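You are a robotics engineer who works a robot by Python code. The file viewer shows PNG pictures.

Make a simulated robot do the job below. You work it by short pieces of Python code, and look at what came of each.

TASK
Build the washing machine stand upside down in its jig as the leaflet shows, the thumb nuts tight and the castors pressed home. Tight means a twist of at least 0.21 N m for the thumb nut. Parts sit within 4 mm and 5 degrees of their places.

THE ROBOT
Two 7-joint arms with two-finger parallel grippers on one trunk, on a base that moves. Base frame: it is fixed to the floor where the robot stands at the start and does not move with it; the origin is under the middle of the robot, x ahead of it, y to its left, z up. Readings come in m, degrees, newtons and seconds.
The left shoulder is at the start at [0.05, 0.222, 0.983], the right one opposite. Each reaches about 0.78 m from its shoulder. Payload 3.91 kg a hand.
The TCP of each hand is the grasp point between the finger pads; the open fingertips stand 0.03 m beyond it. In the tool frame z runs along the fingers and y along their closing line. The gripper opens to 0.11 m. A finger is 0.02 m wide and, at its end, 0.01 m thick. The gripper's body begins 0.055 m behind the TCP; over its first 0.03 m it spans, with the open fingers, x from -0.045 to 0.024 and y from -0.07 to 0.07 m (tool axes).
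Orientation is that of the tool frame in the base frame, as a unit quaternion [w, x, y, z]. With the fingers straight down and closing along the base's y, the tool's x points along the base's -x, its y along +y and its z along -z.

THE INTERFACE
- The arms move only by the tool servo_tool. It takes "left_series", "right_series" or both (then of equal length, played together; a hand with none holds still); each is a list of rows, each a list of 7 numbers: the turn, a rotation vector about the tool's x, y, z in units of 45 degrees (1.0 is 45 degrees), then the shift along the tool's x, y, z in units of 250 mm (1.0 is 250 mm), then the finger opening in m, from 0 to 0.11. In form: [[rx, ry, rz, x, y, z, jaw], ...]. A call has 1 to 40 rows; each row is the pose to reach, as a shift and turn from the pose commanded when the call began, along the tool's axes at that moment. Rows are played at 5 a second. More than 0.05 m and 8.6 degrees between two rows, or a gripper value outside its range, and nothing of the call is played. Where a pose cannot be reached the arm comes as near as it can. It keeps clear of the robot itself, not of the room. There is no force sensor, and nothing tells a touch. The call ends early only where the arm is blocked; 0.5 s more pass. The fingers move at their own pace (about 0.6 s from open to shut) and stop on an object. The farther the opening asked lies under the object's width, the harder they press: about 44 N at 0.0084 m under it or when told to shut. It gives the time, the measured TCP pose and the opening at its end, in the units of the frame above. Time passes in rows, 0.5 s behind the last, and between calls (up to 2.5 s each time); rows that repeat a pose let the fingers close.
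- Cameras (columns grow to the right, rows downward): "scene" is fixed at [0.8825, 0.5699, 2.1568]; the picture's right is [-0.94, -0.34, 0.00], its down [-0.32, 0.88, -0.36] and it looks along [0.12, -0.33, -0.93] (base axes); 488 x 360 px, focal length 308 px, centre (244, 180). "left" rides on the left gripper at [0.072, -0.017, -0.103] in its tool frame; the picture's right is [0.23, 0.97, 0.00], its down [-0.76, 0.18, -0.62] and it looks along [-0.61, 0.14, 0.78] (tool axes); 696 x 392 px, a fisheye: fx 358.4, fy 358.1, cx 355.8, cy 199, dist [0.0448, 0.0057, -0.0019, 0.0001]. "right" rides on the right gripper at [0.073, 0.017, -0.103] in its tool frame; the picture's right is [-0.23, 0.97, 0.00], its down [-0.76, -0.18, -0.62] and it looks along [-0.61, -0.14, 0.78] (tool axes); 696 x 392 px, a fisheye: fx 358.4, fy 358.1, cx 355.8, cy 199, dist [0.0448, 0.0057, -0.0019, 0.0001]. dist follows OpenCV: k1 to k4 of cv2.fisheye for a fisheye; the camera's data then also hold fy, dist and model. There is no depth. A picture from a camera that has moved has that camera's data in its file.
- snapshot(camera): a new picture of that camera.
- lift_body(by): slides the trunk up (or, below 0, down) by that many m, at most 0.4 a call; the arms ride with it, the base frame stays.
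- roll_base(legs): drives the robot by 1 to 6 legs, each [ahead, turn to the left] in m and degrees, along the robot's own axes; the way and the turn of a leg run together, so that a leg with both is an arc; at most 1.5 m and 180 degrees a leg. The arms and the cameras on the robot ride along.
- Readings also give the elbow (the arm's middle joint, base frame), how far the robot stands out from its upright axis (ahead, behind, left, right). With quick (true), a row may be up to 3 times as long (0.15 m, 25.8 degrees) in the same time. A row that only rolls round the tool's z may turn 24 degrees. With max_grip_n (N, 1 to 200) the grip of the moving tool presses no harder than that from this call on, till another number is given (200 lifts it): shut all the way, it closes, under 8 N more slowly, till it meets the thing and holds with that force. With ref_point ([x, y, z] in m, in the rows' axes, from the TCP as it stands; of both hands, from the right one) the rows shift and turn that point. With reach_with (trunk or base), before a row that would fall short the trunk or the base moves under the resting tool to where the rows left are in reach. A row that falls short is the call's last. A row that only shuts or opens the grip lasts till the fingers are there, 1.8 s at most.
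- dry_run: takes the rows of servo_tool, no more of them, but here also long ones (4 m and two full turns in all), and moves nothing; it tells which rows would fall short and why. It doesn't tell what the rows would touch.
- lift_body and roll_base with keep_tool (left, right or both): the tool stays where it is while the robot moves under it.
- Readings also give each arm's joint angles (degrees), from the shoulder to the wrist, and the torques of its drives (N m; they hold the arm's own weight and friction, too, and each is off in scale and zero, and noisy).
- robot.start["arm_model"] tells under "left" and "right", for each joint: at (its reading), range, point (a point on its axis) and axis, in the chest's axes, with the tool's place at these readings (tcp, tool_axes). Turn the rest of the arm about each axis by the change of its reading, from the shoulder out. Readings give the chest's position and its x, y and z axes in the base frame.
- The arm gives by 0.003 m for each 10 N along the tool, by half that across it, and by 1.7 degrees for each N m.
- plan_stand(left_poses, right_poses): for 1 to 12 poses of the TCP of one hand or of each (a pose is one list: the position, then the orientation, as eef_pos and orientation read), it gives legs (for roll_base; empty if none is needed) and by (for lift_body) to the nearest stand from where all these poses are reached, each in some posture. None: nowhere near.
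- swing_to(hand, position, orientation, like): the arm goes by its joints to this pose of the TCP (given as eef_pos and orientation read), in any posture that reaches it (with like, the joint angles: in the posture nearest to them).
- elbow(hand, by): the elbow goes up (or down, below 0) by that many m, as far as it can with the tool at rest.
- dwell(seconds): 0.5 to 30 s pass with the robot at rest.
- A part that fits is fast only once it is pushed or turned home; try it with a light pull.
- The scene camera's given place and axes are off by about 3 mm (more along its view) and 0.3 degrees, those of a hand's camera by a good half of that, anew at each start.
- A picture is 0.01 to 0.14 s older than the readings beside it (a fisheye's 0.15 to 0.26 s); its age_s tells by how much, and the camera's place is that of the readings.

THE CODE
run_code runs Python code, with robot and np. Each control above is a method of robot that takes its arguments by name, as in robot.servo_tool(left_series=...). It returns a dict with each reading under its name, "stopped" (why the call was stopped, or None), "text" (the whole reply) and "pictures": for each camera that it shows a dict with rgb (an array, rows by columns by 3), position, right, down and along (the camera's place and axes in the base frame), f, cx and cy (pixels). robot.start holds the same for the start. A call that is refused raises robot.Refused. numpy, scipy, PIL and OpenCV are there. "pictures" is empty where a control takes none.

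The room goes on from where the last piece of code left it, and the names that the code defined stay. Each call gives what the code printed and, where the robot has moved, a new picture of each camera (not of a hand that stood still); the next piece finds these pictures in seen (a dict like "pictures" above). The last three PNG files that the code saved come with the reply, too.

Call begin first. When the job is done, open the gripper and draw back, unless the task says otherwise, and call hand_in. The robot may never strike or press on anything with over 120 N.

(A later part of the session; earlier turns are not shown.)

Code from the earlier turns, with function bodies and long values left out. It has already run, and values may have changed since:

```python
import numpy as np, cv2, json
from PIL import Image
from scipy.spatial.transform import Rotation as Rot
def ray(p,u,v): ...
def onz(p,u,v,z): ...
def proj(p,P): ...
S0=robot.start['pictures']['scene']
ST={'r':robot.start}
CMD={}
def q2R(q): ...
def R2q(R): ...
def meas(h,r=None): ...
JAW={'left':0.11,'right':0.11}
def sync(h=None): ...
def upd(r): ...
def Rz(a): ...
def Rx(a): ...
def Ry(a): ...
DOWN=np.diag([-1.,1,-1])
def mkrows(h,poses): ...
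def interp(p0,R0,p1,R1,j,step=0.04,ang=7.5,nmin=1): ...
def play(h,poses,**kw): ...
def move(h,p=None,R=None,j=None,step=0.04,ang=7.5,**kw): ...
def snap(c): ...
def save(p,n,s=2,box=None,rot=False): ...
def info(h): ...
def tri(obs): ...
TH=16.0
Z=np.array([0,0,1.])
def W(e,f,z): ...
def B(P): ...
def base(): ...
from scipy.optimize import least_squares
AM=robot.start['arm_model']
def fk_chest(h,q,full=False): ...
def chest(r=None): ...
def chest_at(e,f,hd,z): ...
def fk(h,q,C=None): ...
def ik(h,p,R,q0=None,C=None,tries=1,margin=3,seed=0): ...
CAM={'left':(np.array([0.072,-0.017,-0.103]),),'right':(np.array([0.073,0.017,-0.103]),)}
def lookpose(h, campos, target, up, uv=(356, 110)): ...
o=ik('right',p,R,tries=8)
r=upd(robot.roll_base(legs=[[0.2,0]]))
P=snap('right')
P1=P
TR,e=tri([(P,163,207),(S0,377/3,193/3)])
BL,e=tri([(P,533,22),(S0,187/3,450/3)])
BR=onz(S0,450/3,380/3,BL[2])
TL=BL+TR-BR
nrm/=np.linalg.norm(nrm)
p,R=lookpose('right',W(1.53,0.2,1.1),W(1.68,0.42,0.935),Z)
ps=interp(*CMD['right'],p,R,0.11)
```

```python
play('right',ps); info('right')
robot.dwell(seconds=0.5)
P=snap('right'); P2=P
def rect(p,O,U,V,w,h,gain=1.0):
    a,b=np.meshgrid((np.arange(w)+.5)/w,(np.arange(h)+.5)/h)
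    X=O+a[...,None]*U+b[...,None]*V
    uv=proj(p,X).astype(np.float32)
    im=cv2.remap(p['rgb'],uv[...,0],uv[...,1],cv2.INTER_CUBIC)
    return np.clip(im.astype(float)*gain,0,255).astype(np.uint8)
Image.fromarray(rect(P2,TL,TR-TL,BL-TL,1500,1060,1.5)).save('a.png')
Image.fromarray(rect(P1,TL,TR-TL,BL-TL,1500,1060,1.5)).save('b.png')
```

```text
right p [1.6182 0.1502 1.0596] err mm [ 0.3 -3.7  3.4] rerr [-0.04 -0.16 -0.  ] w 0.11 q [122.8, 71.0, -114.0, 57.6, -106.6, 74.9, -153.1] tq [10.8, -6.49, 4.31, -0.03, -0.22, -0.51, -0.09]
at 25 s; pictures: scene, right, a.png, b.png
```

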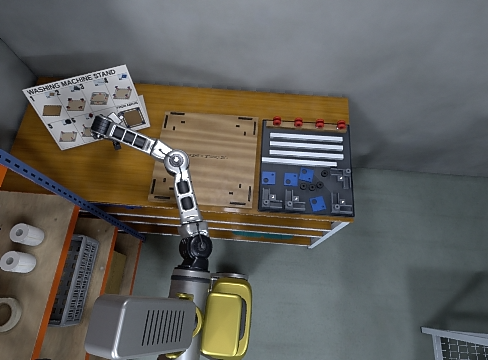

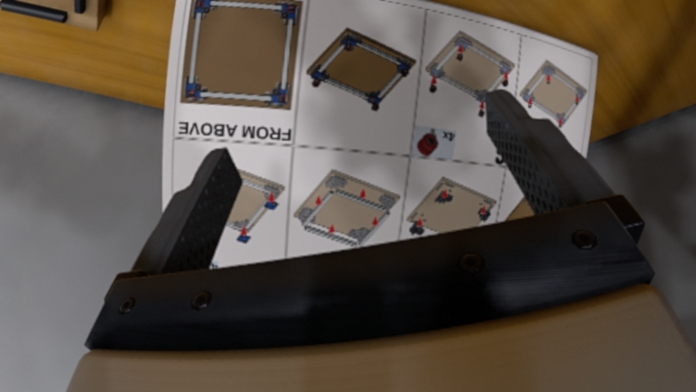

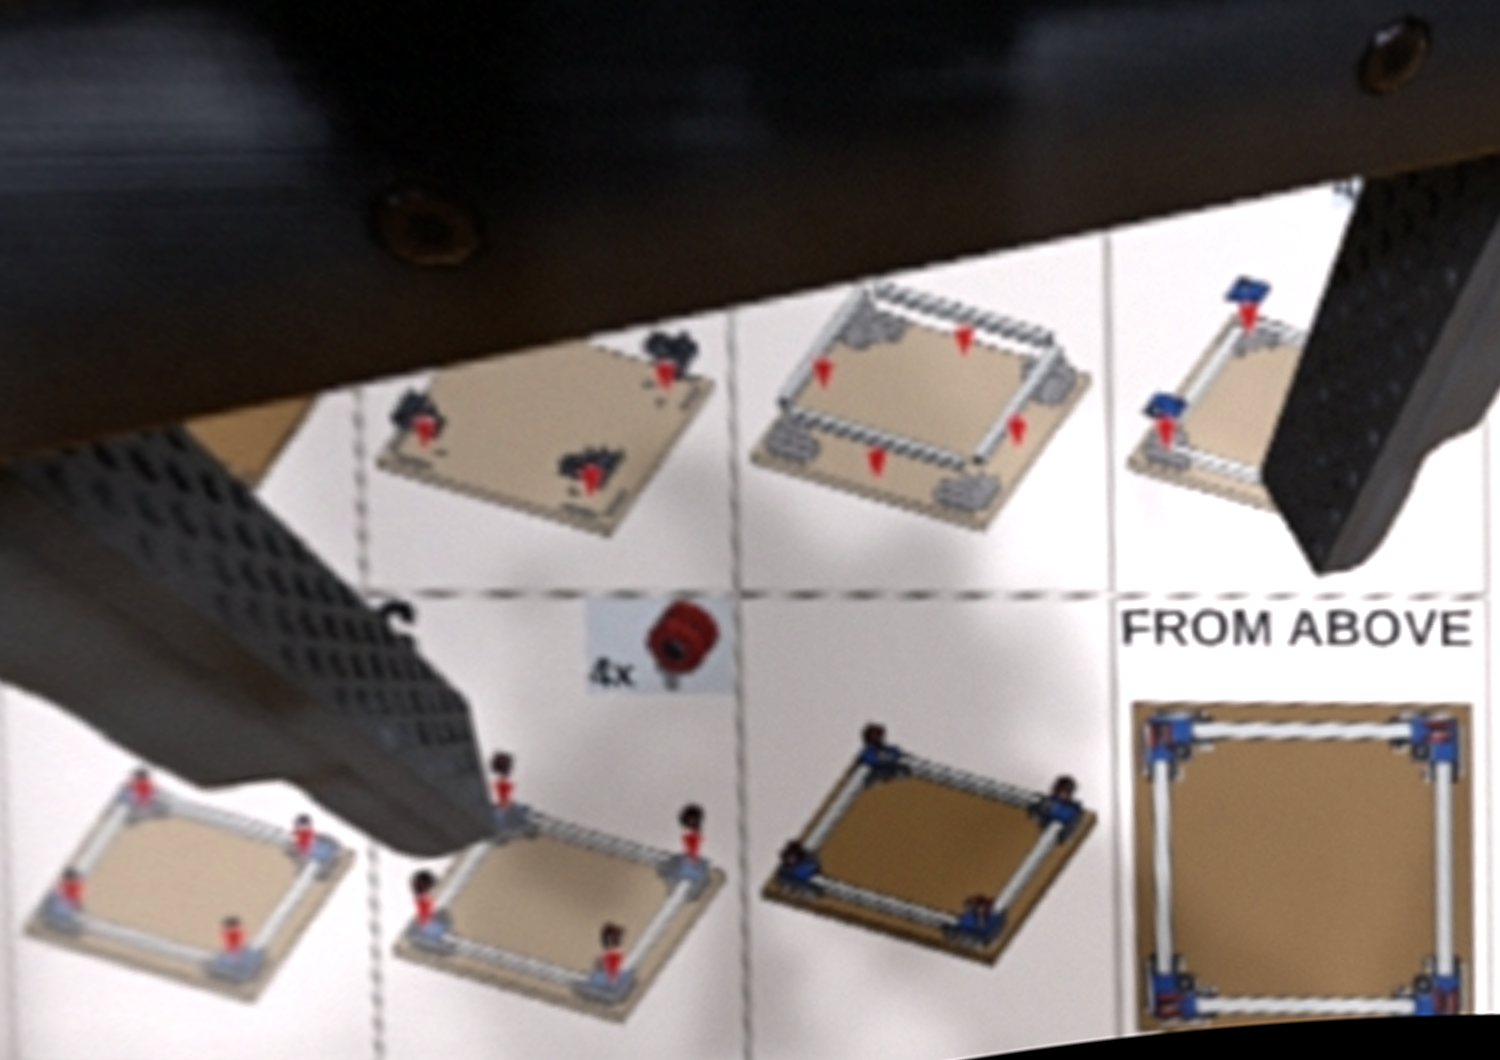

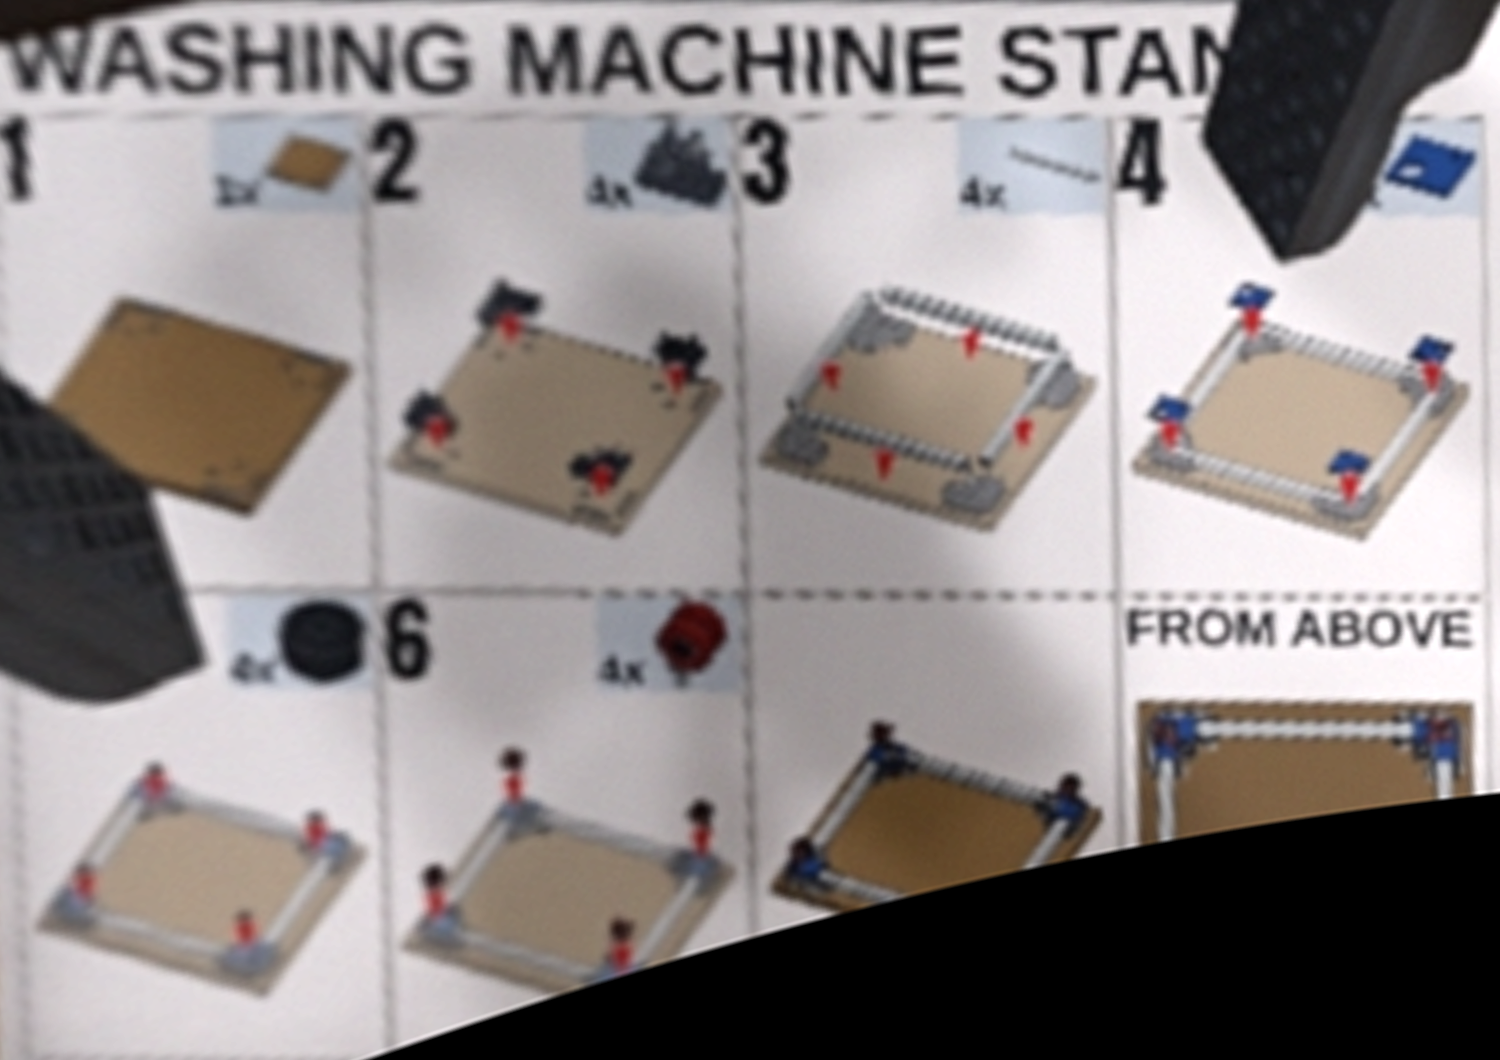

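```python
tg=TL+(TR-TL)*0.87+(BL-TL)*0.82
p,R=lookpose('right',tg+nrm*0.215+W(0.02,0,0.03),tg,Z,uv=(356,100))
print(B(p),B(R[:,2]),(p+0.03*R[:,2]-BL)@nrm,(p-0.055*R[:,2]-0.045*R[:,0]-BL)@nrm)
move('right',p,R); info('right'); robot.dwell(seconds=0.5)
P3=snap('right')
Image.fromarray(rect(P3,TL+(TR-TL)*0.48+(BL-TL)*0.55,(TR-TL)*0.55,(BL-TL)*0.47,1650,1000,1.4)).save('a.png')
```

```text
[1.55761909 0.37839661 0.98988739] [ 0.13525725  0.45837957 -0.87840404] 0.07239550065775412 0.12289524156585548
right p [1.6014 0.0624 0.9888] err mm [-0.2 -3.2 -1.1] rerr [-0.   -0.3   0.25] w 0.11 q [105.6, 62.1, -112.6, 24.6, -95.2, 69.1, -157.0] tq [12.88, -3.43, 1.7, -0.55, -0.31, -0.56, -0.01]
at 27 s; pictures: scene, right, a.png
```

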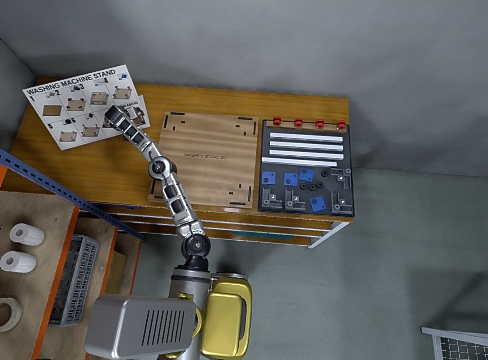

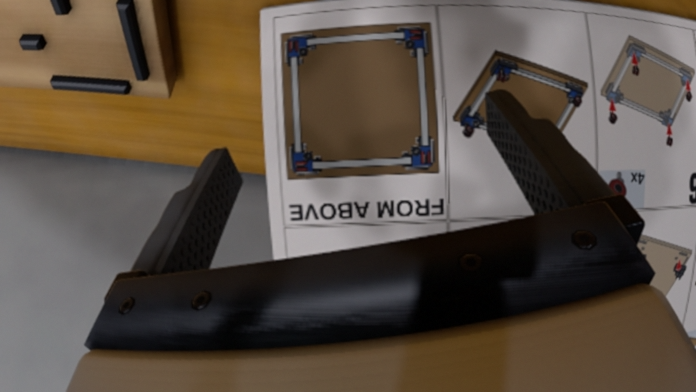

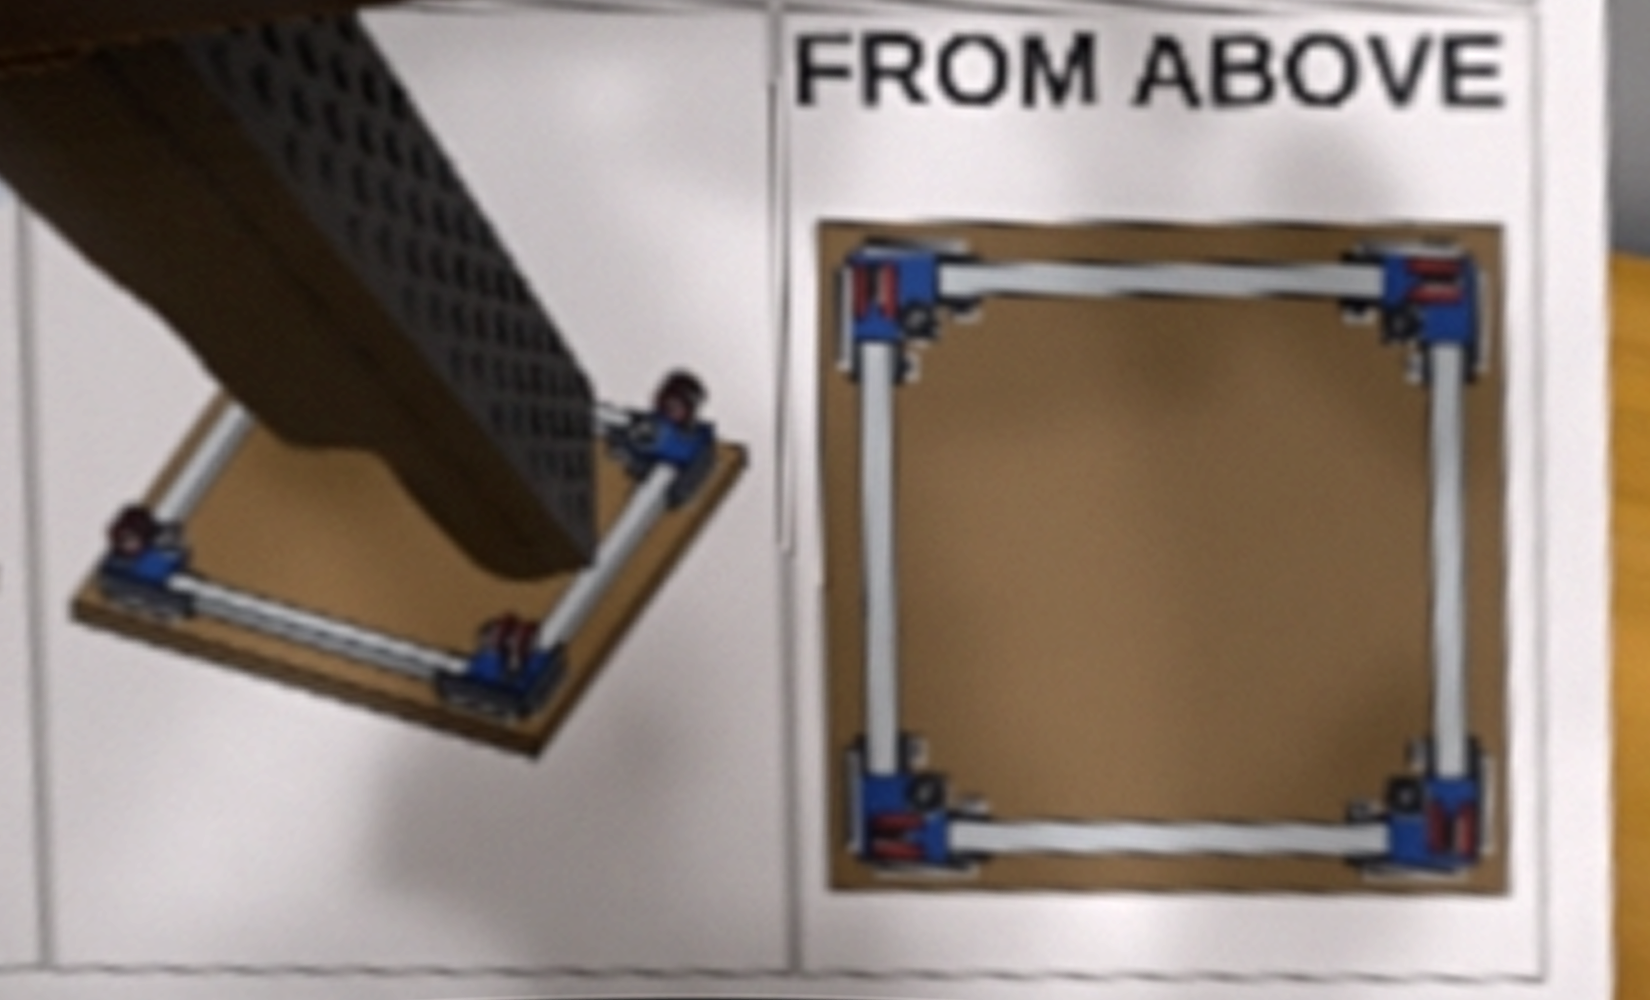

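```python
import time
def TD(a): # tool down; a = heading (deg from +E, counter-clockwise) in which the camera looks
    return Rz(TH+a)@DOWN
move('right',W(1.48,0.25,1.1),TD(-45)); info('right')
move('right',W(1.42,0.0,1.15),TD(-20)); info('right')
for i in range(3):
    upd(robot.dwell(seconds=1)); info('right'); print(ST['r']['chest position'],ST['r']['robot x, y, heading'])
w=onz(S0,410,290,0.1); print(w)
```

```text
right p [1.4877 0.1634 1.0996] err mm [-3.9 -4.2 -0.4] rerr [-0.11  0.03 -0.18] w 0.11 q [137.1, 73.3, -113.9, 52.2, -93.8, 114.6, -161.0] tq [8.35, -8.84, 3.2, 0.88, 0.32, 0.1, -0.02]
right p [1.4478 0.2387 1.1155] err mm [  82.8 -152.7  -34.5] rerr [ -0.     0.   -16.87] w 0.11 q [169.8, 76.2, -146.2, 78.2, -80.5, 115.1, -149.0] tq [6.82, -10.27, 4.6, -0.36, 0.29, -0.01, -0.14]
right p [1.4478 0.2386 1.1156] err mm [  82.8 -152.8  -34.4] rerr [ -0.     0.   -16.87] w 0.11 q [169.7, 76.2, -146.1, 78.1, -80.4, 115.1, -149.0] tq [7.42, -9.99, 4.24, -0.04, 0.16, -0.02, -0.04]
[0.9832, 0.6855, 1.1035] [0.9834, 0.6839, 14.8]
right p [1.4478 0.2386 1.1156] err mm [  82.8 -152.8  -34.4] rerr [ -0.     0.   -16.87] w 0.11 q [169.7, 76.2, -146.1, 78.1, -80.4, 115.1, -149.0] tq [7.21, -9.92, 4.01, -0.1, 0.19, -0.04, -0.06]
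[0.9832, 0.6855, 1.1035] [0.9834, 0.6839, 14.8]
right p [1.4478 0.2386 1.1156] err mm [  82.8 -152.8  -34.4] rerr [ -0.     0.   -16.87] w 0.11 q [169.7, 76.2, -146.1, 78.1, -80.4, 115.1, -149.0] tq [7.36, -9.77, 4.28, -0.27, 0.16, 0.0, -0.06]
[0.9832, 0.6855, 1.1035] [0.9834, 0.6839, 14.8]
[-0.08394774  0.169748    0.1       ]
at 32 s; pictures: scene, right
```

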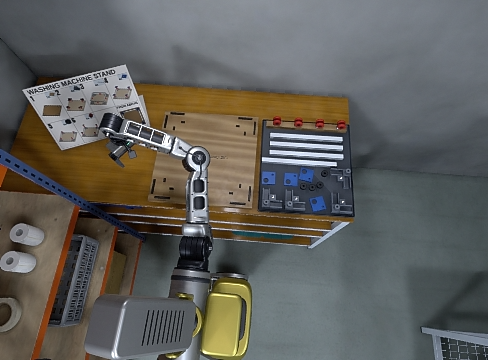

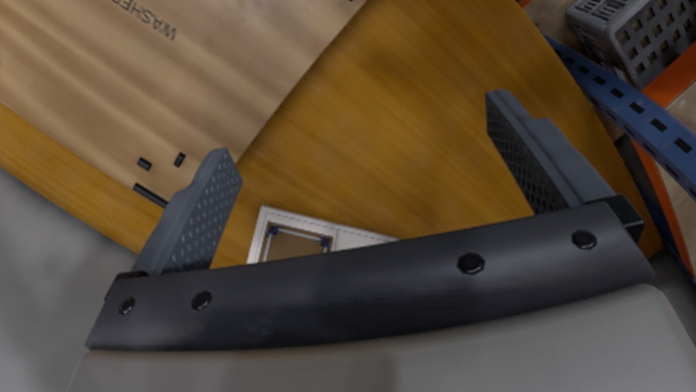

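```python
sync()
def play(h,poses,tol=0.008,**kw):
    r=None
    while poses:
        n=0
        for p,R,j in poses[:40]:
            if Rot.from_matrix(CMD[h][1].T@R).magnitude()>np.radians(170): break
            n+=1
        ch,poses=poses[:n],poses[n:]
        r=upd(robot.servo_tool(**{h+'_series':mkrows(h,ch)},**kw))
        JAW[h]=ch[-1][2]
        extra=[l for l in r['text'].split('\n') if l.split(':')[0] not in r]
        if extra: print('TEXT:',extra)
        pm,Rm=meas(h)
        if r.get('stopped') or any('short' in l for l in extra):
            sync(h); raise RuntimeError('move stopped or fell short')
        CMD[h]=(ch[-1][0].copy(),ch[-1][1].copy())
        if np.linalg.norm(pm-ch[-1][0])>tol or Rot.from_matrix(Rm.T@ch[-1][1]).magnitude()>np.radians(3):
            info(h); raise RuntimeError('pose error large')
    return r
for zc in (1.15,1.24):
  C=chest_at(0,0,TH,zc)
  for de,df in [(0.35,0.1),(0.2,0.3),(0.0,0.3),(0.2,0.5),(0,0.5),(-0.2,0.45),(0.4,0.35)]:
    s=''
    for z in (0.9,1.02):
        o=ik('right',W(0.05+de,0.222+df,z),TD(0),q0=[70,60,-40,80,-60,80,-90],C=C)
        s+=f'  {o[0]:.1f} {o[1].round()} elz {fk("right",o[1],C)[2][3][2]:.2f}'
    print(zc,de,df,s)
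```

```text
1.15 0.35 0.1   0.0 [  73.   69.  -82.  110.  -98.   85. -139.] elz 1.12  0.0 [ 106.   69.  -97.  110.  -82.   95. -139.] elz 1.18
1.15 0.2 0.3   17.2 [  44.  111.  -69.  115.  -90.   63. -169.] elz 1.22  22.3 [ 103.  108.  -87.  114.  -90.  106. -169.] elz 1.13
1.15 0.0 0.3   0.0 [ -19.  140.  -86.  125. -130.  -21. -134.] elz 1.35  76.9 [  94.  140.  -77.  134.  -88.  112. -169.] elz 1.14
1.15 0.2 0.5   86.8 [  -2.  115.  -52.   90.  -90.   34. -169.] elz 1.26  105.1 [  24.  119.  -51.   93.  -90.   60. -169.] elz 1.28
1.15 0 0.5   0.0 [ -38.  119.  -82.   70. -140.  -54. -112.] elz 1.25  0.0 [ -36.  130.  -97.   70. -135.  -71. -114.] elz 1.29
1.15 -0.2 0.45   0.0 [ -19.  105. -126.   72. -116.  -63. -147.] elz 1.21  0.0 [ -16.  117. -136.   72. -123.  -76. -144.] elz 1.27
1.15 0.4 0.35   43.5 [ 105.   72. -123.   74.  -90.   70. -169.] elz 1.17  48.8 [ 119.   73. -118.   75.  -90.   88. -169.] elz 1.19
1.24 0.35 0.1   0.0 [  66.   65.  -89.  104. -105.   72. -140.] elz 1.18  0.0 [  84.   70.  -89.  111.  -93.   87. -139.] elz 1.23
1.24 0.2 0.3   9.1 [   6.  105.  -53.  107.  -90.   42. -169.] elz 1.30  19.8 [  57.  111.  -73.  116.  -90.   73. -169.] elz 1.29
1.24 0.0 0.3   0.0 [  -6.  121.  -87.  118. -130.   -4. -139.] elz 1.38  7.1 [  -7.  144.  -89.  125. -161.  -21. -107.] elz 1.47
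1.24 0.2 0.5   77.4 [ -29.  108.  -37.   81.  -90.   23. -169.] elz 1.30  91.0 [   5.  117.  -53.   92.  -90.   39. -169.] elz 1.36
1.24 0 0.5   0.0 [ -43.  106.  -68.   62. -150.  -45. -106.] elz 1.28  0.0 [ -38.  122.  -86.   71. -138.  -58. -113.] elz 1.35
1.24 -0.2 0.45   0.0 [ -31.   93. -110.   65. -111.  -57. -146.] elz 1.24  0.0 [ -30.  106. -123.   73. -112.  -70. -148.] elz 1.30
1.24 0.4 0.35   43.3 [  88.   68. -120.   68.  -90.   57. -169.] elz 1.23  44.4 [ 109.   73. -122.   75.  -90.   75. -169.] elz 1.26
at 32 s; pictures: none, as the robot has not moved
```

```python
def yaw_of(R): 
    x=-R[:,0]; return (np.degrees(np.arctan2(x[1],x[0]))-TH+180)%360-180
def ik5(h,p,C=None,q0=None,zdir=-Z):
    c,Rc=C or chest(); pl=Rc.T@(np.array(p)-c); zl=Rc.T@zdir
    rg=np.array(AM[h]['range'])[:6]; mid=rg.mean(1); half=(rg[:,1]-rg[:,0])/2
    def f(q):
        a,b=fk_chest(h,np.r_[q,0]); return np.r_[(a-pl)*1000,(b[:,2]-zl)*200,((q-mid)/half)**3]
    q0=np.clip(q0 if q0 is not None else [70,60,-40,80,-60,80],rg[:,0]+1,rg[:,1]-1)
    s=least_squares(f,q0,bounds=(rg[:,0],rg[:,1]),max_nfev=200)
    q=np.r_[s.x,0]; return np.linalg.norm(s.fun[:6]),q,yaw_of(Rc@fk_chest(h,q)[1])
for zc in (1.2,):
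  C=chest_at(0,0,TH,zc)
  for de,df in [(0.35,0.1),(0.2,0.15),(0.2,0.3),(0.0,0.3),(-0.2,0.15),(0.2,0.5),(0,0.5),(-0.2,0.45),(0.4,0.35)]:
    s=''
    for z in (0.9,1.02):
        o=ik5('right',W(0.05+de,0.222+df,z),C=C)
        s+=f'  {o[0]:.1f} {o[1][:6].round()} yaw0 {o[2]:.0f} el {B(fk("right",o[1],C)[2][3]).round(2)}'
    print(zc,de,df,s)
q=np.array([70,60,-40,80,-60,80,0.]); print(yaw_of(fk('right',q)[1])); 
o=ik5('right',W(0.25,0.52,0.9),C=C); q=o[1].copy(); q[6]=30; print(o[2],yaw_of(fk('right',q,C)[1]))
```

```text
1.2 0.35 0.1   0.0 [  70.   68.  -87.  107. -102.   77.] yaw0 -139 el [0.17 0.49 1.16]  0.0 [ 96.  70. -95. 111. -88.  90.] yaw0 -139 el [0.17 0.5  1.21]
1.2 0.2 0.15   0.0 [   6.  102.  -41.  132. -105.   57.] yaw0 -138 el [0.06 0.52 1.25]  0.0 [ 30. 114. -39. 137. -80.  70.] yaw0 -148 el [0.01 0.5  1.3 ]
1.2 0.2 0.3   0.0 [ 18. 109. -58. 108. -81.  48.] yaw0 -178 el [0.03 0.51 1.28]  0.0 [ 39. 118. -57. 112. -74.  70.] yaw0 178 el [-0.02  0.49  1.31]
1.2 0.0 0.3   0.0 [ -3. 129. -89. 122.  14.   8.] yaw0 77 el [0.06 0.47 1.37]  13.1 [113. 147. -89. 124. -99. 115.] yaw0 155 el [-0.17  0.4   1.11]
1.2 -0.2 0.15   24.7 [  37.  147. -147.  134.   57.   -3.] yaw0 -11 el [-0.11  0.39  1.38]  8.2 [   1.  147. -147.  138. -128.  -32.] yaw0 171 el [0.03 0.39 1.44]
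1.2 0.2 0.5   0.0 [ 20.  89. -48.  49. -71.  69.] yaw0 136 el [0.07 0.52 1.19]  0.0 [ -2. 108. -35.  55. -52.  73.] yaw0 133 el [0.07 0.51 1.28]
1.2 0 0.5   0.0 [ -4. 110. -88.  66.   4.  44.] yaw0 88 el [0.06 0.51 1.28]  0.0 [ 17. 126. -89.  71. -21.  57.] yaw0 102 el [0.   0.47 1.35]
1.2 -0.2 0.45   0.0 [  59.  130. -134.   69.  -28.   45.] yaw0 82 el [-0.11  0.46  1.28]  0.0 [  -1.  119. -133.   74.   44.   62.] yaw0 41 el [0.04 0.49 1.33]
1.2 0.4 0.35   0.0 [ 71.  66. -84.  53. -89.  77.] yaw0 166 el [0.18 0.49 1.16]  0.0 [ 93.  70. -93.  58. -89.  91.] yaw0 168 el [0.17 0.49 1.21]
-179.5157237638999
-177.7484487975145 152.251551202492
at 32 s; pictures: none, as the robot has not moved
```

```python
r=upd(robot.lift_body(by=0.1)); sync(); print(r['chest position'],r['stands out'])
def swing(h,p,R,like=None):
    kw={} if like is None else dict(like=[float(x) for x in like])
    r=upd(robot.swing_to(hand=h,position=[float(x) for x in p],orientation=R2q(R),**kw))
    extra=[l for l in r['text'].split('\n') if l.split(':')[0] not in r]
    if extra: print('TEXT:',extra)
    CMD[h]=(np.array(p,float),R.copy()); info(h); return r
p=W(1.4,0.15,1.12)
o=ik5('right',p); print(o)
e,q=ik('right',p,TD(-150),q0=o[1]); print(e,q)
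swing('right',p,TD(-150),q)
```

```text
[0.9836, 0.6847, 1.2013] [0.41, 0.293, 0.429, 0.612]
(np.float64(0.001441304117409821), array([ 28.37582293, 121.28388875, -34.05402796, 102.20304467,
       -63.64471886,  82.91671209,   0.        ]), np.float64(172.57380688038324))
0.0006470106708075356 [ 28.40022437 121.27213318 -34.06232701 102.20381255 -63.65738426
  82.92989573 -37.42215907]
right p [1.3869 0.2418 1.1203] err mm [-0.2  0.1  0.3] rerr [-0.17 -0.2   0.05] w 0.11 q [28.5, 121.2, -34.1, 102.4, -63.9, 82.9, -37.2] tq [4.5, 7.25, 4.16, -2.88, 0.12, 0.03, -0.12]
at 39 s; pictures: scene, right, left
```

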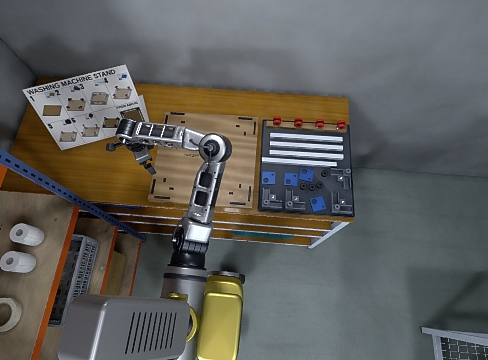

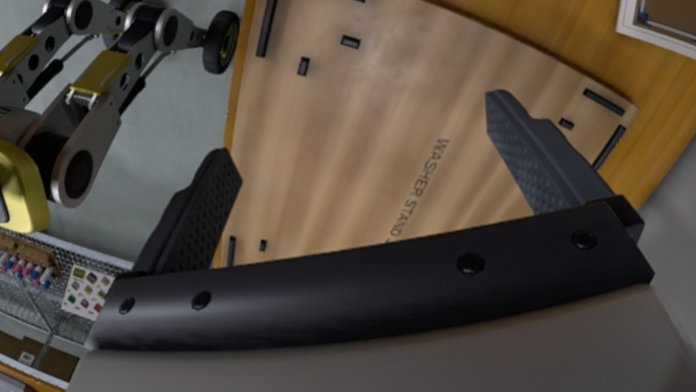

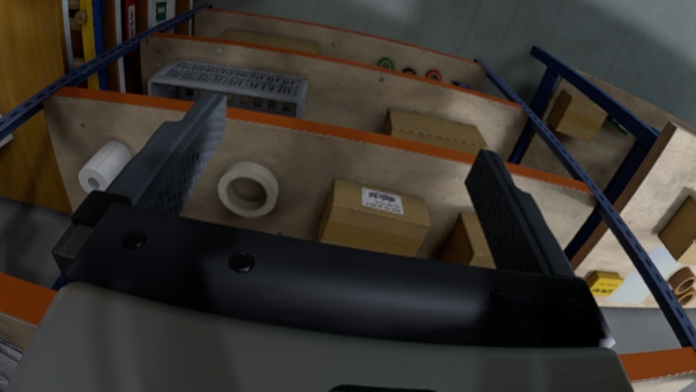

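```python
P=seen['right']; print(base())
for z in (0.1,0.125): print('hub',B(onz(P,229,42,z)).round(3))
print('edge',[B(onz(P,u,v,0.84)).round(3) for u,v in [(243,5),(228,90),(214,265)]])
print('jig',[B(onz(P,u,v,0.857)).round(3) for u,v in [(248,30),(234,130),(638,109)]])
print('wheel scene0',[onz(S0,u/3,v/3,0.12).round(3) for u,v in [(1228,878),(1175,862),(1285,890)]])
save(P,'a.png',3,box=(0,0,348,200))
```

```text
(np.float64(1.1338131394289885), np.float64(-0.38634509814177925), 14.8)
hub [ 1.113 -0.181  0.1  ]
hub [ 1.121 -0.174  0.125]
edge [array([1.393, 0.03 , 0.84 ]), array([1.292, 0.029, 0.84 ]), array([0.973, 0.027, 0.84 ])]
jig [array([1.372, 0.044, 0.857]), array([1.251, 0.046, 0.857]), array([1.445, 0.524, 0.857])]
wheel scene0 [array([-0.073,  0.191,  0.12 ]), array([0.036, 0.197, 0.12 ]), array([-0.187,  0.174,  0.12 ])]
at 39 s; pictures: a.png
```

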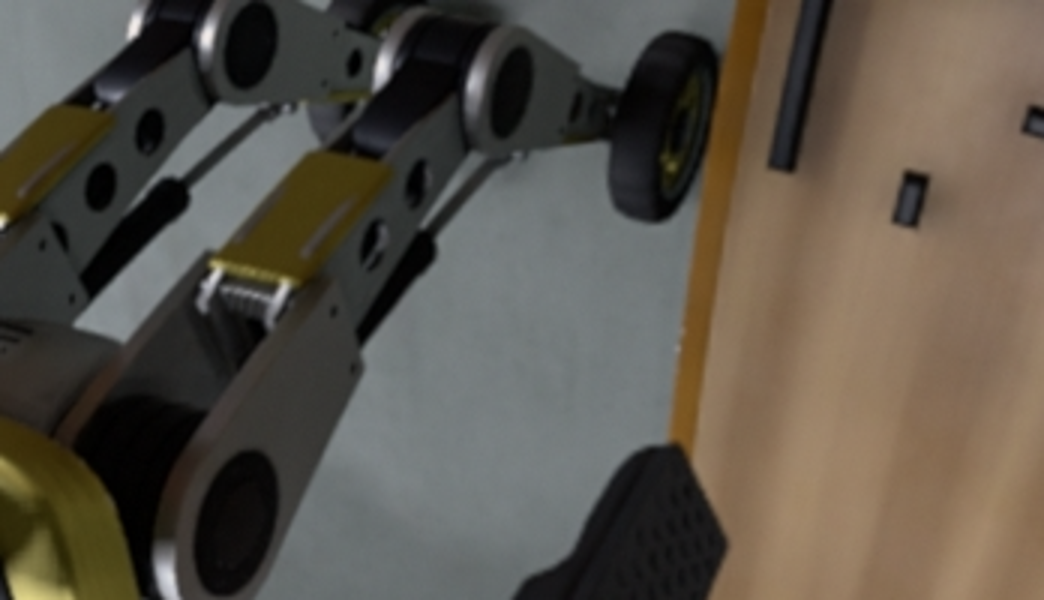

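```python
r=upd(robot.roll_base(legs=[[0,12.2]])); print(base())
e,f,h=base(); d=(-0.255-f)/np.sin(np.radians(h-TH)); print(d)
r=upd(robot.roll_base(legs=[[-min(d,0.68),0]])); print(base())
e,f,h=base()
r=upd(robot.roll_base(legs=[[0,TH-h]])); print(base())
upd(robot.dwell(seconds=1)); sync(); print(base()); info('right'); print(B(CMD['right'][0]))
```

```text
(np.float64(1.1307908418533807), np.float64(-0.3859633687029409), 26.6)
0.7119456762166595
(np.float64(0.4584186306916332), np.float64(-0.26469659807940127), 26.1)
(np.float64(0.4539671817250825), np.float64(-0.2636843717716049), 16.0)
(np.float64(0.4539396179895008), np.float64(-0.2635882456020111), 15.9)
right p [ 0.7796 -0.0537  1.1197] err mm [0. 0. 0.] rerr [0. 0. 0.] w 0.11 q [28.5, 121.1, -34.0, 102.4, -64.0, 82.9, -37.2] tq [4.18, 7.19, 4.07, -2.25, 0.15, -0.13, -0.05]
[0.73459789 0.26650664 1.1197    ]
at 47 s; pictures: scene, right, left
```

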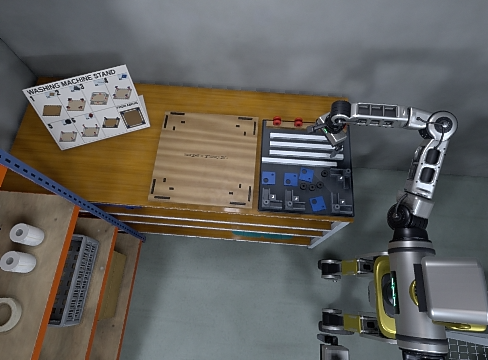

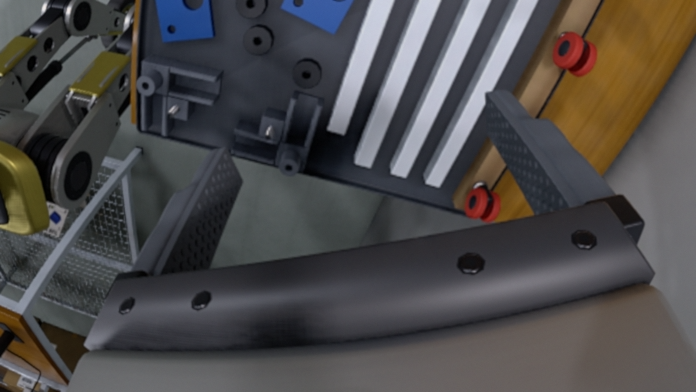

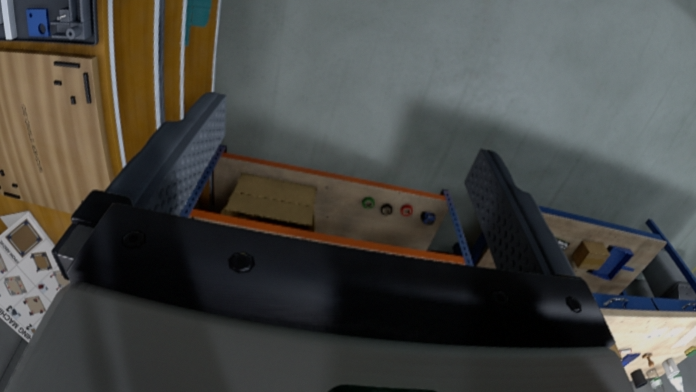

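```python
LOG=[]
def shot(tag='',h='right'):
    P=snap(h); P=dict(P); P['tcp']=meas(h); P['cmd']=(CMD[h][0].copy(),CMD[h][1].copy()); P['tag']=tag; P['id']=len(LOG); P['w']=ST['r'][h+'_width']; LOG.append(P); return P
def goyaw(h,p,a,j=None,step=0.04,**kw):
    # tool-down move with an explicit (unwrapped) yaw
    p0,R0=CMD[h]; a0=YAW[h]; j=JAW[h] if j is None else j; p=p0 if p is None else np.array(p,float)
    n=max(1,int(np.ceil(np.linalg.norm(p-p0)/step-1e-6)),int(np.ceil(abs(a-a0)/(7.5 if np.linalg.norm(p-p0)>1e-6 else 20))))
    Rt=TD(a0).T@R0  # residual tilt fades out
    rv=Rot.from_matrix(Rt).as_rotvec()
    ps=[(p0+(p-p0)*i/n,TD(a0+(a-a0)*i/n)@Rot.from_rotvec(rv*(1-i/n)).as_matrix(),j) for i in range(1,n+1)]
    try: r=play(h,ps,**kw)
    except RuntimeError:
        ya=yaw_of(CMD[h][1]); YAW[h]=ya+360*round(((a+a0)/2-ya)/360); raise
    YAW[h]=a; return r
YAW={'right':-150.}
def viewpos(T,a,hh,uv=(356,110)):
    t,Rc=CAM['right']; R=TD(a)
    fake=dict(seen['right']); fake.update(right=R@Rc[:,0],down=R@Rc[:,1],along=R@Rc[:,2])
    d=ray(fake,*uv); H=hh+(R@t)[2]
    return np.array(T)+d*H/d[2]-R@t
for n,(u,v) in dict(C1=(758,610),C2=(898,620),C3=(1183,638),C4=(1248,425)).items(): print(n,B(onz(S0,u/6+140,v/6+100,0.88)).round(3))
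T=W(0.80,0.105,0.87)
V=[]
for a in (-150,-60,-240,-320):
    goyaw('right',viewpos(T,a,0.12),a); info('right'); V.append(shot('C2'))
def mosaic(L,n,box=(150,0,560,260),s=1.8,cols=2,gain=1.3):
    ims=[cv2.resize(np.clip((p['rgb'] if isinstance(p,dict) else p)[box[1]:box[3],box[0]:box[2]]*float(gain),0,255).astype(np.uint8),None,fx=s,fy=s,interpolation=cv2.INTER_CUBIC) for p in L]
    while len(ims)%cols: ims.append(ims[0]*0)
    Image.fromarray(np.vstack([np.hstack(ims[i:i+cols]) for i in range(0,len(ims),cols)])).save(n)
mosaic(V,'a.png')
```

```text
C1 [0.937 0.088 0.88 ]
C2 [0.836 0.088 0.88 ]
C3 [0.632 0.089 0.88 ]
C4 [0.578 0.259 0.88 ]
right p [0.8206 0.1358 0.9866] err mm [ 0.   2.4 -3.4] rerr [-0.04  0.11 -0.2 ] w 0.11 q [-33.4, 118.2, 14.4, 114.9, -76.1, 61.2, 3.2] tq [9.88, 4.54, 3.87, -0.91, -0.02, -0.03, 0.04]
right p [0.7854 0.1428 0.9894] err mm [ 1.3  0.6 -0.6] rerr [-0.15 -0.06  0.1 ] w 0.11 q [-28.8, 111.3, 14.7, 123.3, -82.5, 67.0, -80.3] tq [8.53, 5.09, 3.89, -0.62, 0.19, -0.1, -0.01]
right p [0.8106 0.0979 0.991 ] err mm [-1.2  1.   1. ] rerr [-0.19 -0.17 -0.16] w 0.11 q [-20.9, 115.6, 1.0, 115.5, -75.8, 61.2, 87.0] tq [8.85, 5.78, 3.61, -1.65, 0.2, -0.06, -0.15]
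right p [0.7787 0.1017 0.9889] err mm [ 0.6 -0.3 -1.1] rerr [-0.3  -0.16 -0.21] w 0.11 q [-14.9, 125.1, -10.8, 123.5, -71.9, 50.3, 168.4] tq [7.53, 5.66, 3.5, -1.58, 0.2, 0.09, -0.13]
at 59 s; pictures: scene, right, a.png
```

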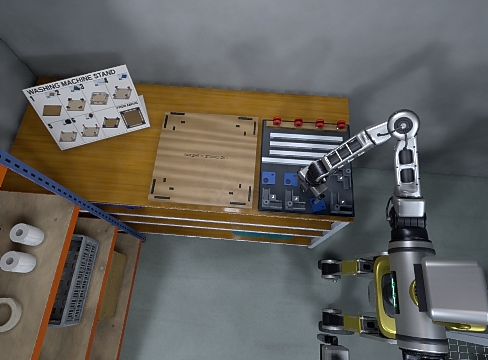

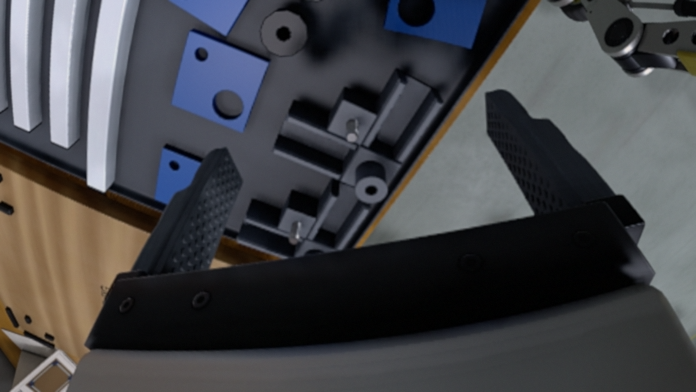

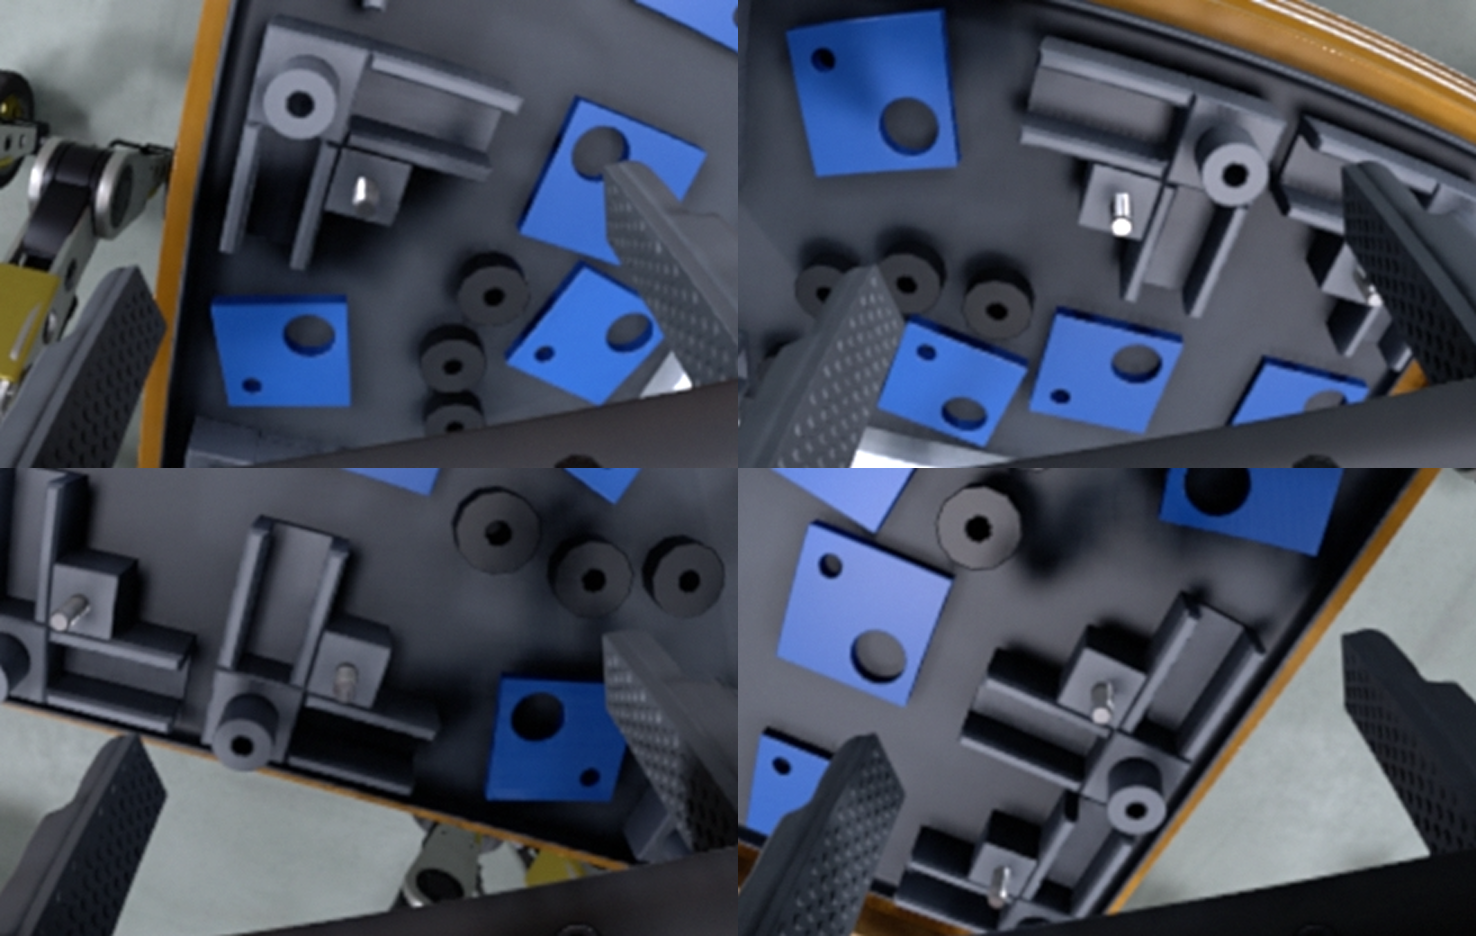

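```python
p0=CMD['right'][0].copy()
for k in range(4):
    move('right',p0+W(0.03*(k%2==0),0,0)); info('right')
    a=shot()
    for i in range(2):
        upd(robot.dwell(seconds=0.5)); info('right')
    b=shot()
    g=lambda p: cv2.cvtColor(p['rgb'],cv2.COLOR_RGB2GRAY)[0:200,250:480].astype(np.float32)
    print('shift',cv2.phaseCorrelate(g(a),g(b)), (b['position']-a['position'])*1000)
```

```text
right p [0.8067 0.1104 0.9872] err mm [-0.2  0.1 -2.8] rerr [-0.26 -0.01 -0.05] w 0.11 q [-23.2, 125.4, -2.4, 117.2, -69.3, 51.9, 166.6] tq [9.35, 5.66, 3.18, -2.04, 0.16, -0.02, -0.06]
right p [0.8063 0.1102 0.9872] err mm [-0.6 -0.1 -2.8] rerr [-0.26 -0.01 -0.05] w 0.11 q [-23.0, 125.4, -2.5, 117.3, -69.5, 51.8, 166.7] tq [9.73, 4.96, 3.06, -1.08, 0.13, -0.09, -0.06]
right p [0.8063 0.1102 0.9871] err mm [-0.6 -0.1 -2.9] rerr [-0.26 -0.01 -0.05] w 0.11 q [-23.0, 125.4, -2.5, 117.3, -69.5, 51.8, 166.7] tq [9.02, 4.96, 3.47, -1.63, 0.19, -0.01, -0.05]
shift ((1.117554369795613, -1.1031850610141305), 0.4155992034276326) [-0.5 -0.2 -0.3]
right p [0.7795 0.1028 0.9894] err mm [ 1.4  0.8 -0.6] rerr [-0.15 -0.21  0.05] w 0.11 q [-15.0, 124.7, -10.5, 123.4, -72.2, 50.5, 168.4] tq [7.46, 6.03, 3.24, -1.7, 0.25, 0.14, -0.08]
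right p [0.7799 0.1027 0.9895] err mm [ 1.8  0.7 -0.5] rerr [-0.36 -0.06 -0.05] w 0.11 q [-15.2, 124.8, -10.3, 123.2, -72.1, 50.7, 168.3] tq [7.51, 6.19, 3.23, -1.78, 0.2, 0.01, -0.09]
right p [0.7799 0.1026 0.9896] err mm [ 1.8  0.6 -0.4] rerr [-0.36 -0.06 -0.05] w 0.11 q [-15.2, 124.8, -10.3, 123.2, -72.1, 50.7, 168.3] tq [7.76, 6.03, 3.08, -1.23, 0.16, -0.04, -0.08]
shift ((-0.9587072254930291, 1.4311511657083713), 0.7744200611114502) [0.5 0.  0.4]
right p [0.8072 0.1125 0.9878] err mm [ 0.3  2.2 -2.2] rerr [-0.31  0.09 -0.05] w 0.11 q [-23.9, 125.3, -1.6, 116.8, -69.4, 52.1, 166.8] tq [9.36, 5.36, 3.41, -1.81, 0.0, -0.16, 0.01]
right p [0.8072 0.1123 0.988 ] err mm [ 0.3  2.  -2. ] rerr [-0.36 -0.06 -0.05] w 0.11 q [-23.7, 125.2, -1.7, 117.0, -69.6, 52.0, 166.9] tq [9.95, 5.17, 3.03, -1.33, 0.1, -0.05, -0.05]
right p [0.8072 0.1124 0.988 ] err mm [ 0.3  2.1 -2. ] rerr [-0.36 -0.06 -0.05] w 0.11 q [-23.7, 125.2, -1.7, 117.0, -69.6, 52.0, 166.9] tq [8.91, 5.02, 3.22, -1.61, 0.11, -0.06, -0.05]
shift ((0.488448368335213, -1.0830917481158622), 0.5101561851501465) [ 0.1 -0.9 -1.4]
right p [0.7815 0.1032 0.9894] err mm [ 3.4  1.2 -0.6] rerr [-0.25 -0.26  0.05] w 0.11 q [-15.4, 124.4, -9.7, 122.9, -72.3, 51.1, 168.4] tq [7.52, 6.3, 3.15, -1.71, 0.28, 0.12, -0.09]
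right p [0.7818 0.1031 0.9895] err mm [ 3.7  1.1 -0.5] rerr [-0.36 -0.06 -0.05] w 0.11 q [-15.5, 124.4, -9.6, 122.8, -72.2, 51.2, 168.3] tq [8.44, 6.01, 2.91, -1.33, 0.2, -0.03, -0.08]
right p [0.7816 0.103  0.9896] err mm [ 3.5  1.  -0.4] rerr [-0.36 -0.06 -0.05] w 0.11 q [-15.5, 124.4, -9.6, 122.8, -72.1, 51.2, 168.3] tq [7.79, 6.06, 3.03, -1.56, 0.14, -0.03, -0.03]
shift ((-1.441940820200955, 1.1907091680117503), 1.2602789045969645) [ 0.1 -0.1  0.3]
at 66 s; pictures: scene, right
```

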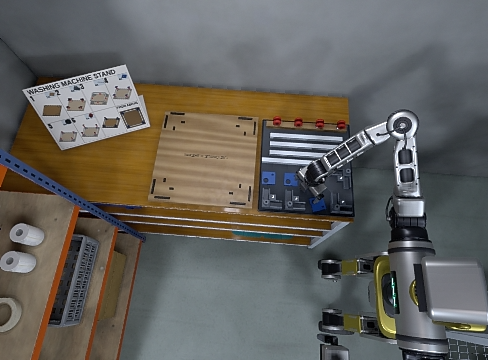

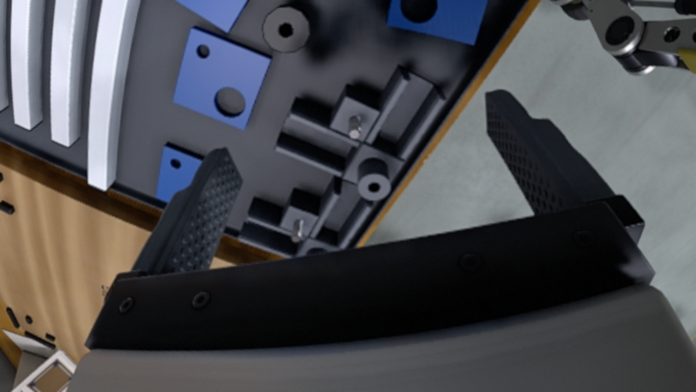

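```python
def inf2(h='right'):
    r=ST['r']; p,R=meas(h)
    print('B',B(p).round(4),'err',(B(p-CMD[h][0])*1000).round(1),'rerr',B(Rot.from_matrix(R@CMD[h][1].T).as_rotvec(degrees=True)).round(2),'w',r[h+'_width'],'base',np.round(base(),4),'chest',B(r['chest position']).round(4),'q',np.round(r[h+'_joint angles']).astype(int))
inf2()
for k in range(6):
    move('right',p0+W(0.03*(k%2==0),0,0)); upd(robot.dwell(seconds=0.5)); inf2()
for k in range(3):
    move('right',p0); inf2()
print(ST['r']['text'])
```

```text
B [0.7797 0.1164 0.9896] err [ 3.7  0.1 -0.4] rerr [-0.36 -0.04 -0.05] w 0.11 base [ 0.4539 -0.2636 15.9   ] chest [ 0.4555 -0.2629  1.2031] q [-16 124 -10 123 -72  51 168]
B [0.8093 0.1177 0.989 ] err [ 3.2  1.4 -1. ] rerr [-0.34  0.07 -0.05] w 0.11 base [ 0.4539 -0.2636 15.9   ] chest [ 0.4554 -0.263   1.2031] q [-24 125  -2 116 -70  53 166]
B [0.78   0.1193 0.9896] err [ 4.   3.  -0.4] rerr [-0.25 -0.06 -0.05] w 0.11 base [ 0.4539 -0.2636 15.9   ] chest [ 0.4571 -0.2638  1.2015] q [-15 123 -10 122 -73  53 168]
B [0.8078 0.1177 0.9887] err [ 1.8  1.4 -1.3] rerr [-0.27 -0.18 -0.05] w 0.11 base [ 0.4539 -0.2636 15.9   ] chest [ 0.4568 -0.2638  1.2015] q [-23 123  -1 117 -71  54 167]
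B [0.7782 0.1178 0.9899] err [ 2.1  1.4 -0.1] rerr [-0.36 -0.04 -0.05] w 0.11 base [ 0.4539 -0.2636 15.9   ] chest [ 0.4571 -0.2638  1.2015] q [-14 122 -10 123 -74  53 169]
B [0.8073 0.1187 0.9884] err [ 1.3  2.4 -1.6] rerr [-0.34  0.07  0.05] w 0.11 base [ 0.4539 -0.2636 15.9   ] chest [ 0.4568 -0.2638  1.2015] q [-23 123   0 116 -71  54 167]
B [0.7794 0.1175 0.9868] err [ 3.4  1.1 -3.2] rerr [-0.34  0.07  0.05] w 0.11 base [ 0.4539 -0.2636 15.9   ] chest [ 0.457  -0.2638  1.2015] q [-15 122  -9 123 -74  54 169]
B [0.7793 0.1175 0.9869] err [ 3.3  1.1 -3.1] rerr [-0.34  0.07  0.05] w 0.11 base [ 0.4539 -0.2636 15.9   ] chest [ 0.4569 -0.2638  1.2015] q [-15 122  -9 123 -74  54 169]
B [0.7793 0.1175 0.9869] err [ 3.3  1.1 -3.1] rerr [-0.34  0.07  0.05] w 0.11 base [ 0.4539 -0.2636 15.9   ] chest [ 0.4569 -0.2638  1.2015] q [-15 122  -9 123 -74  54 169]
B [0.7793 0.1175 0.9869] err [ 3.3  1.1 -3.1] rerr [-0.34  0.07  0.05] w 0.11 base [ 0.4539 -0.2636 15.9   ] chest [ 0.4569 -0.2638  1.2015] q [-15 122  -9 123 -74  54 169]
time: 73.4
left_eef_pos: [0.6638, 0.6508, 1.3796]
left_orientation: [-0.001, -0.14, 0.99, 0.002]
left_width: 0.1101
left_joint angles: [151.9, 30.3, -110.1, 76.2, -41.4, 115.7, -132.3]
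left_joint torques: [9.14, -1.22, 3.07, -3.01, 0.05, 0.05, 0.04]
left_elbow: [0.4427, 0.7724, 1.4352]
right_eef_pos: [0.7815, 0.1019, 0.9869]
right_orientation: [0.0, -0.47, 0.883, -0.003]
right_width: 0.11
right_joint angles: [-15.1, 122.0, -8.8, 122.6, -74.1, 53.5, 169.1]
right_joint torques: [8.17, 5.62, 3.3, -1.15, 0.17, -0.02, -0.05]
right_elbow: [0.6043, -0.0509, 1.3439]
right joints allow a turn about the tool's z of: [20.0, -340.0]
trunk travel left (down, up): [-0.444, 0.039]
robot x, y, heading: [0.3637, 0.3785, 15.9]
stands out: [0.41, 0.293, 0.428, 0.549]
chest position: [0.3665, 0.3795, 1.2015]
chest axes: [[0.9616, 0.2745, 0.0], [-0.2745, 0.9616, 0.0], [0.0, 0.0, 1.0]]
at 73 s; pictures: scene
```

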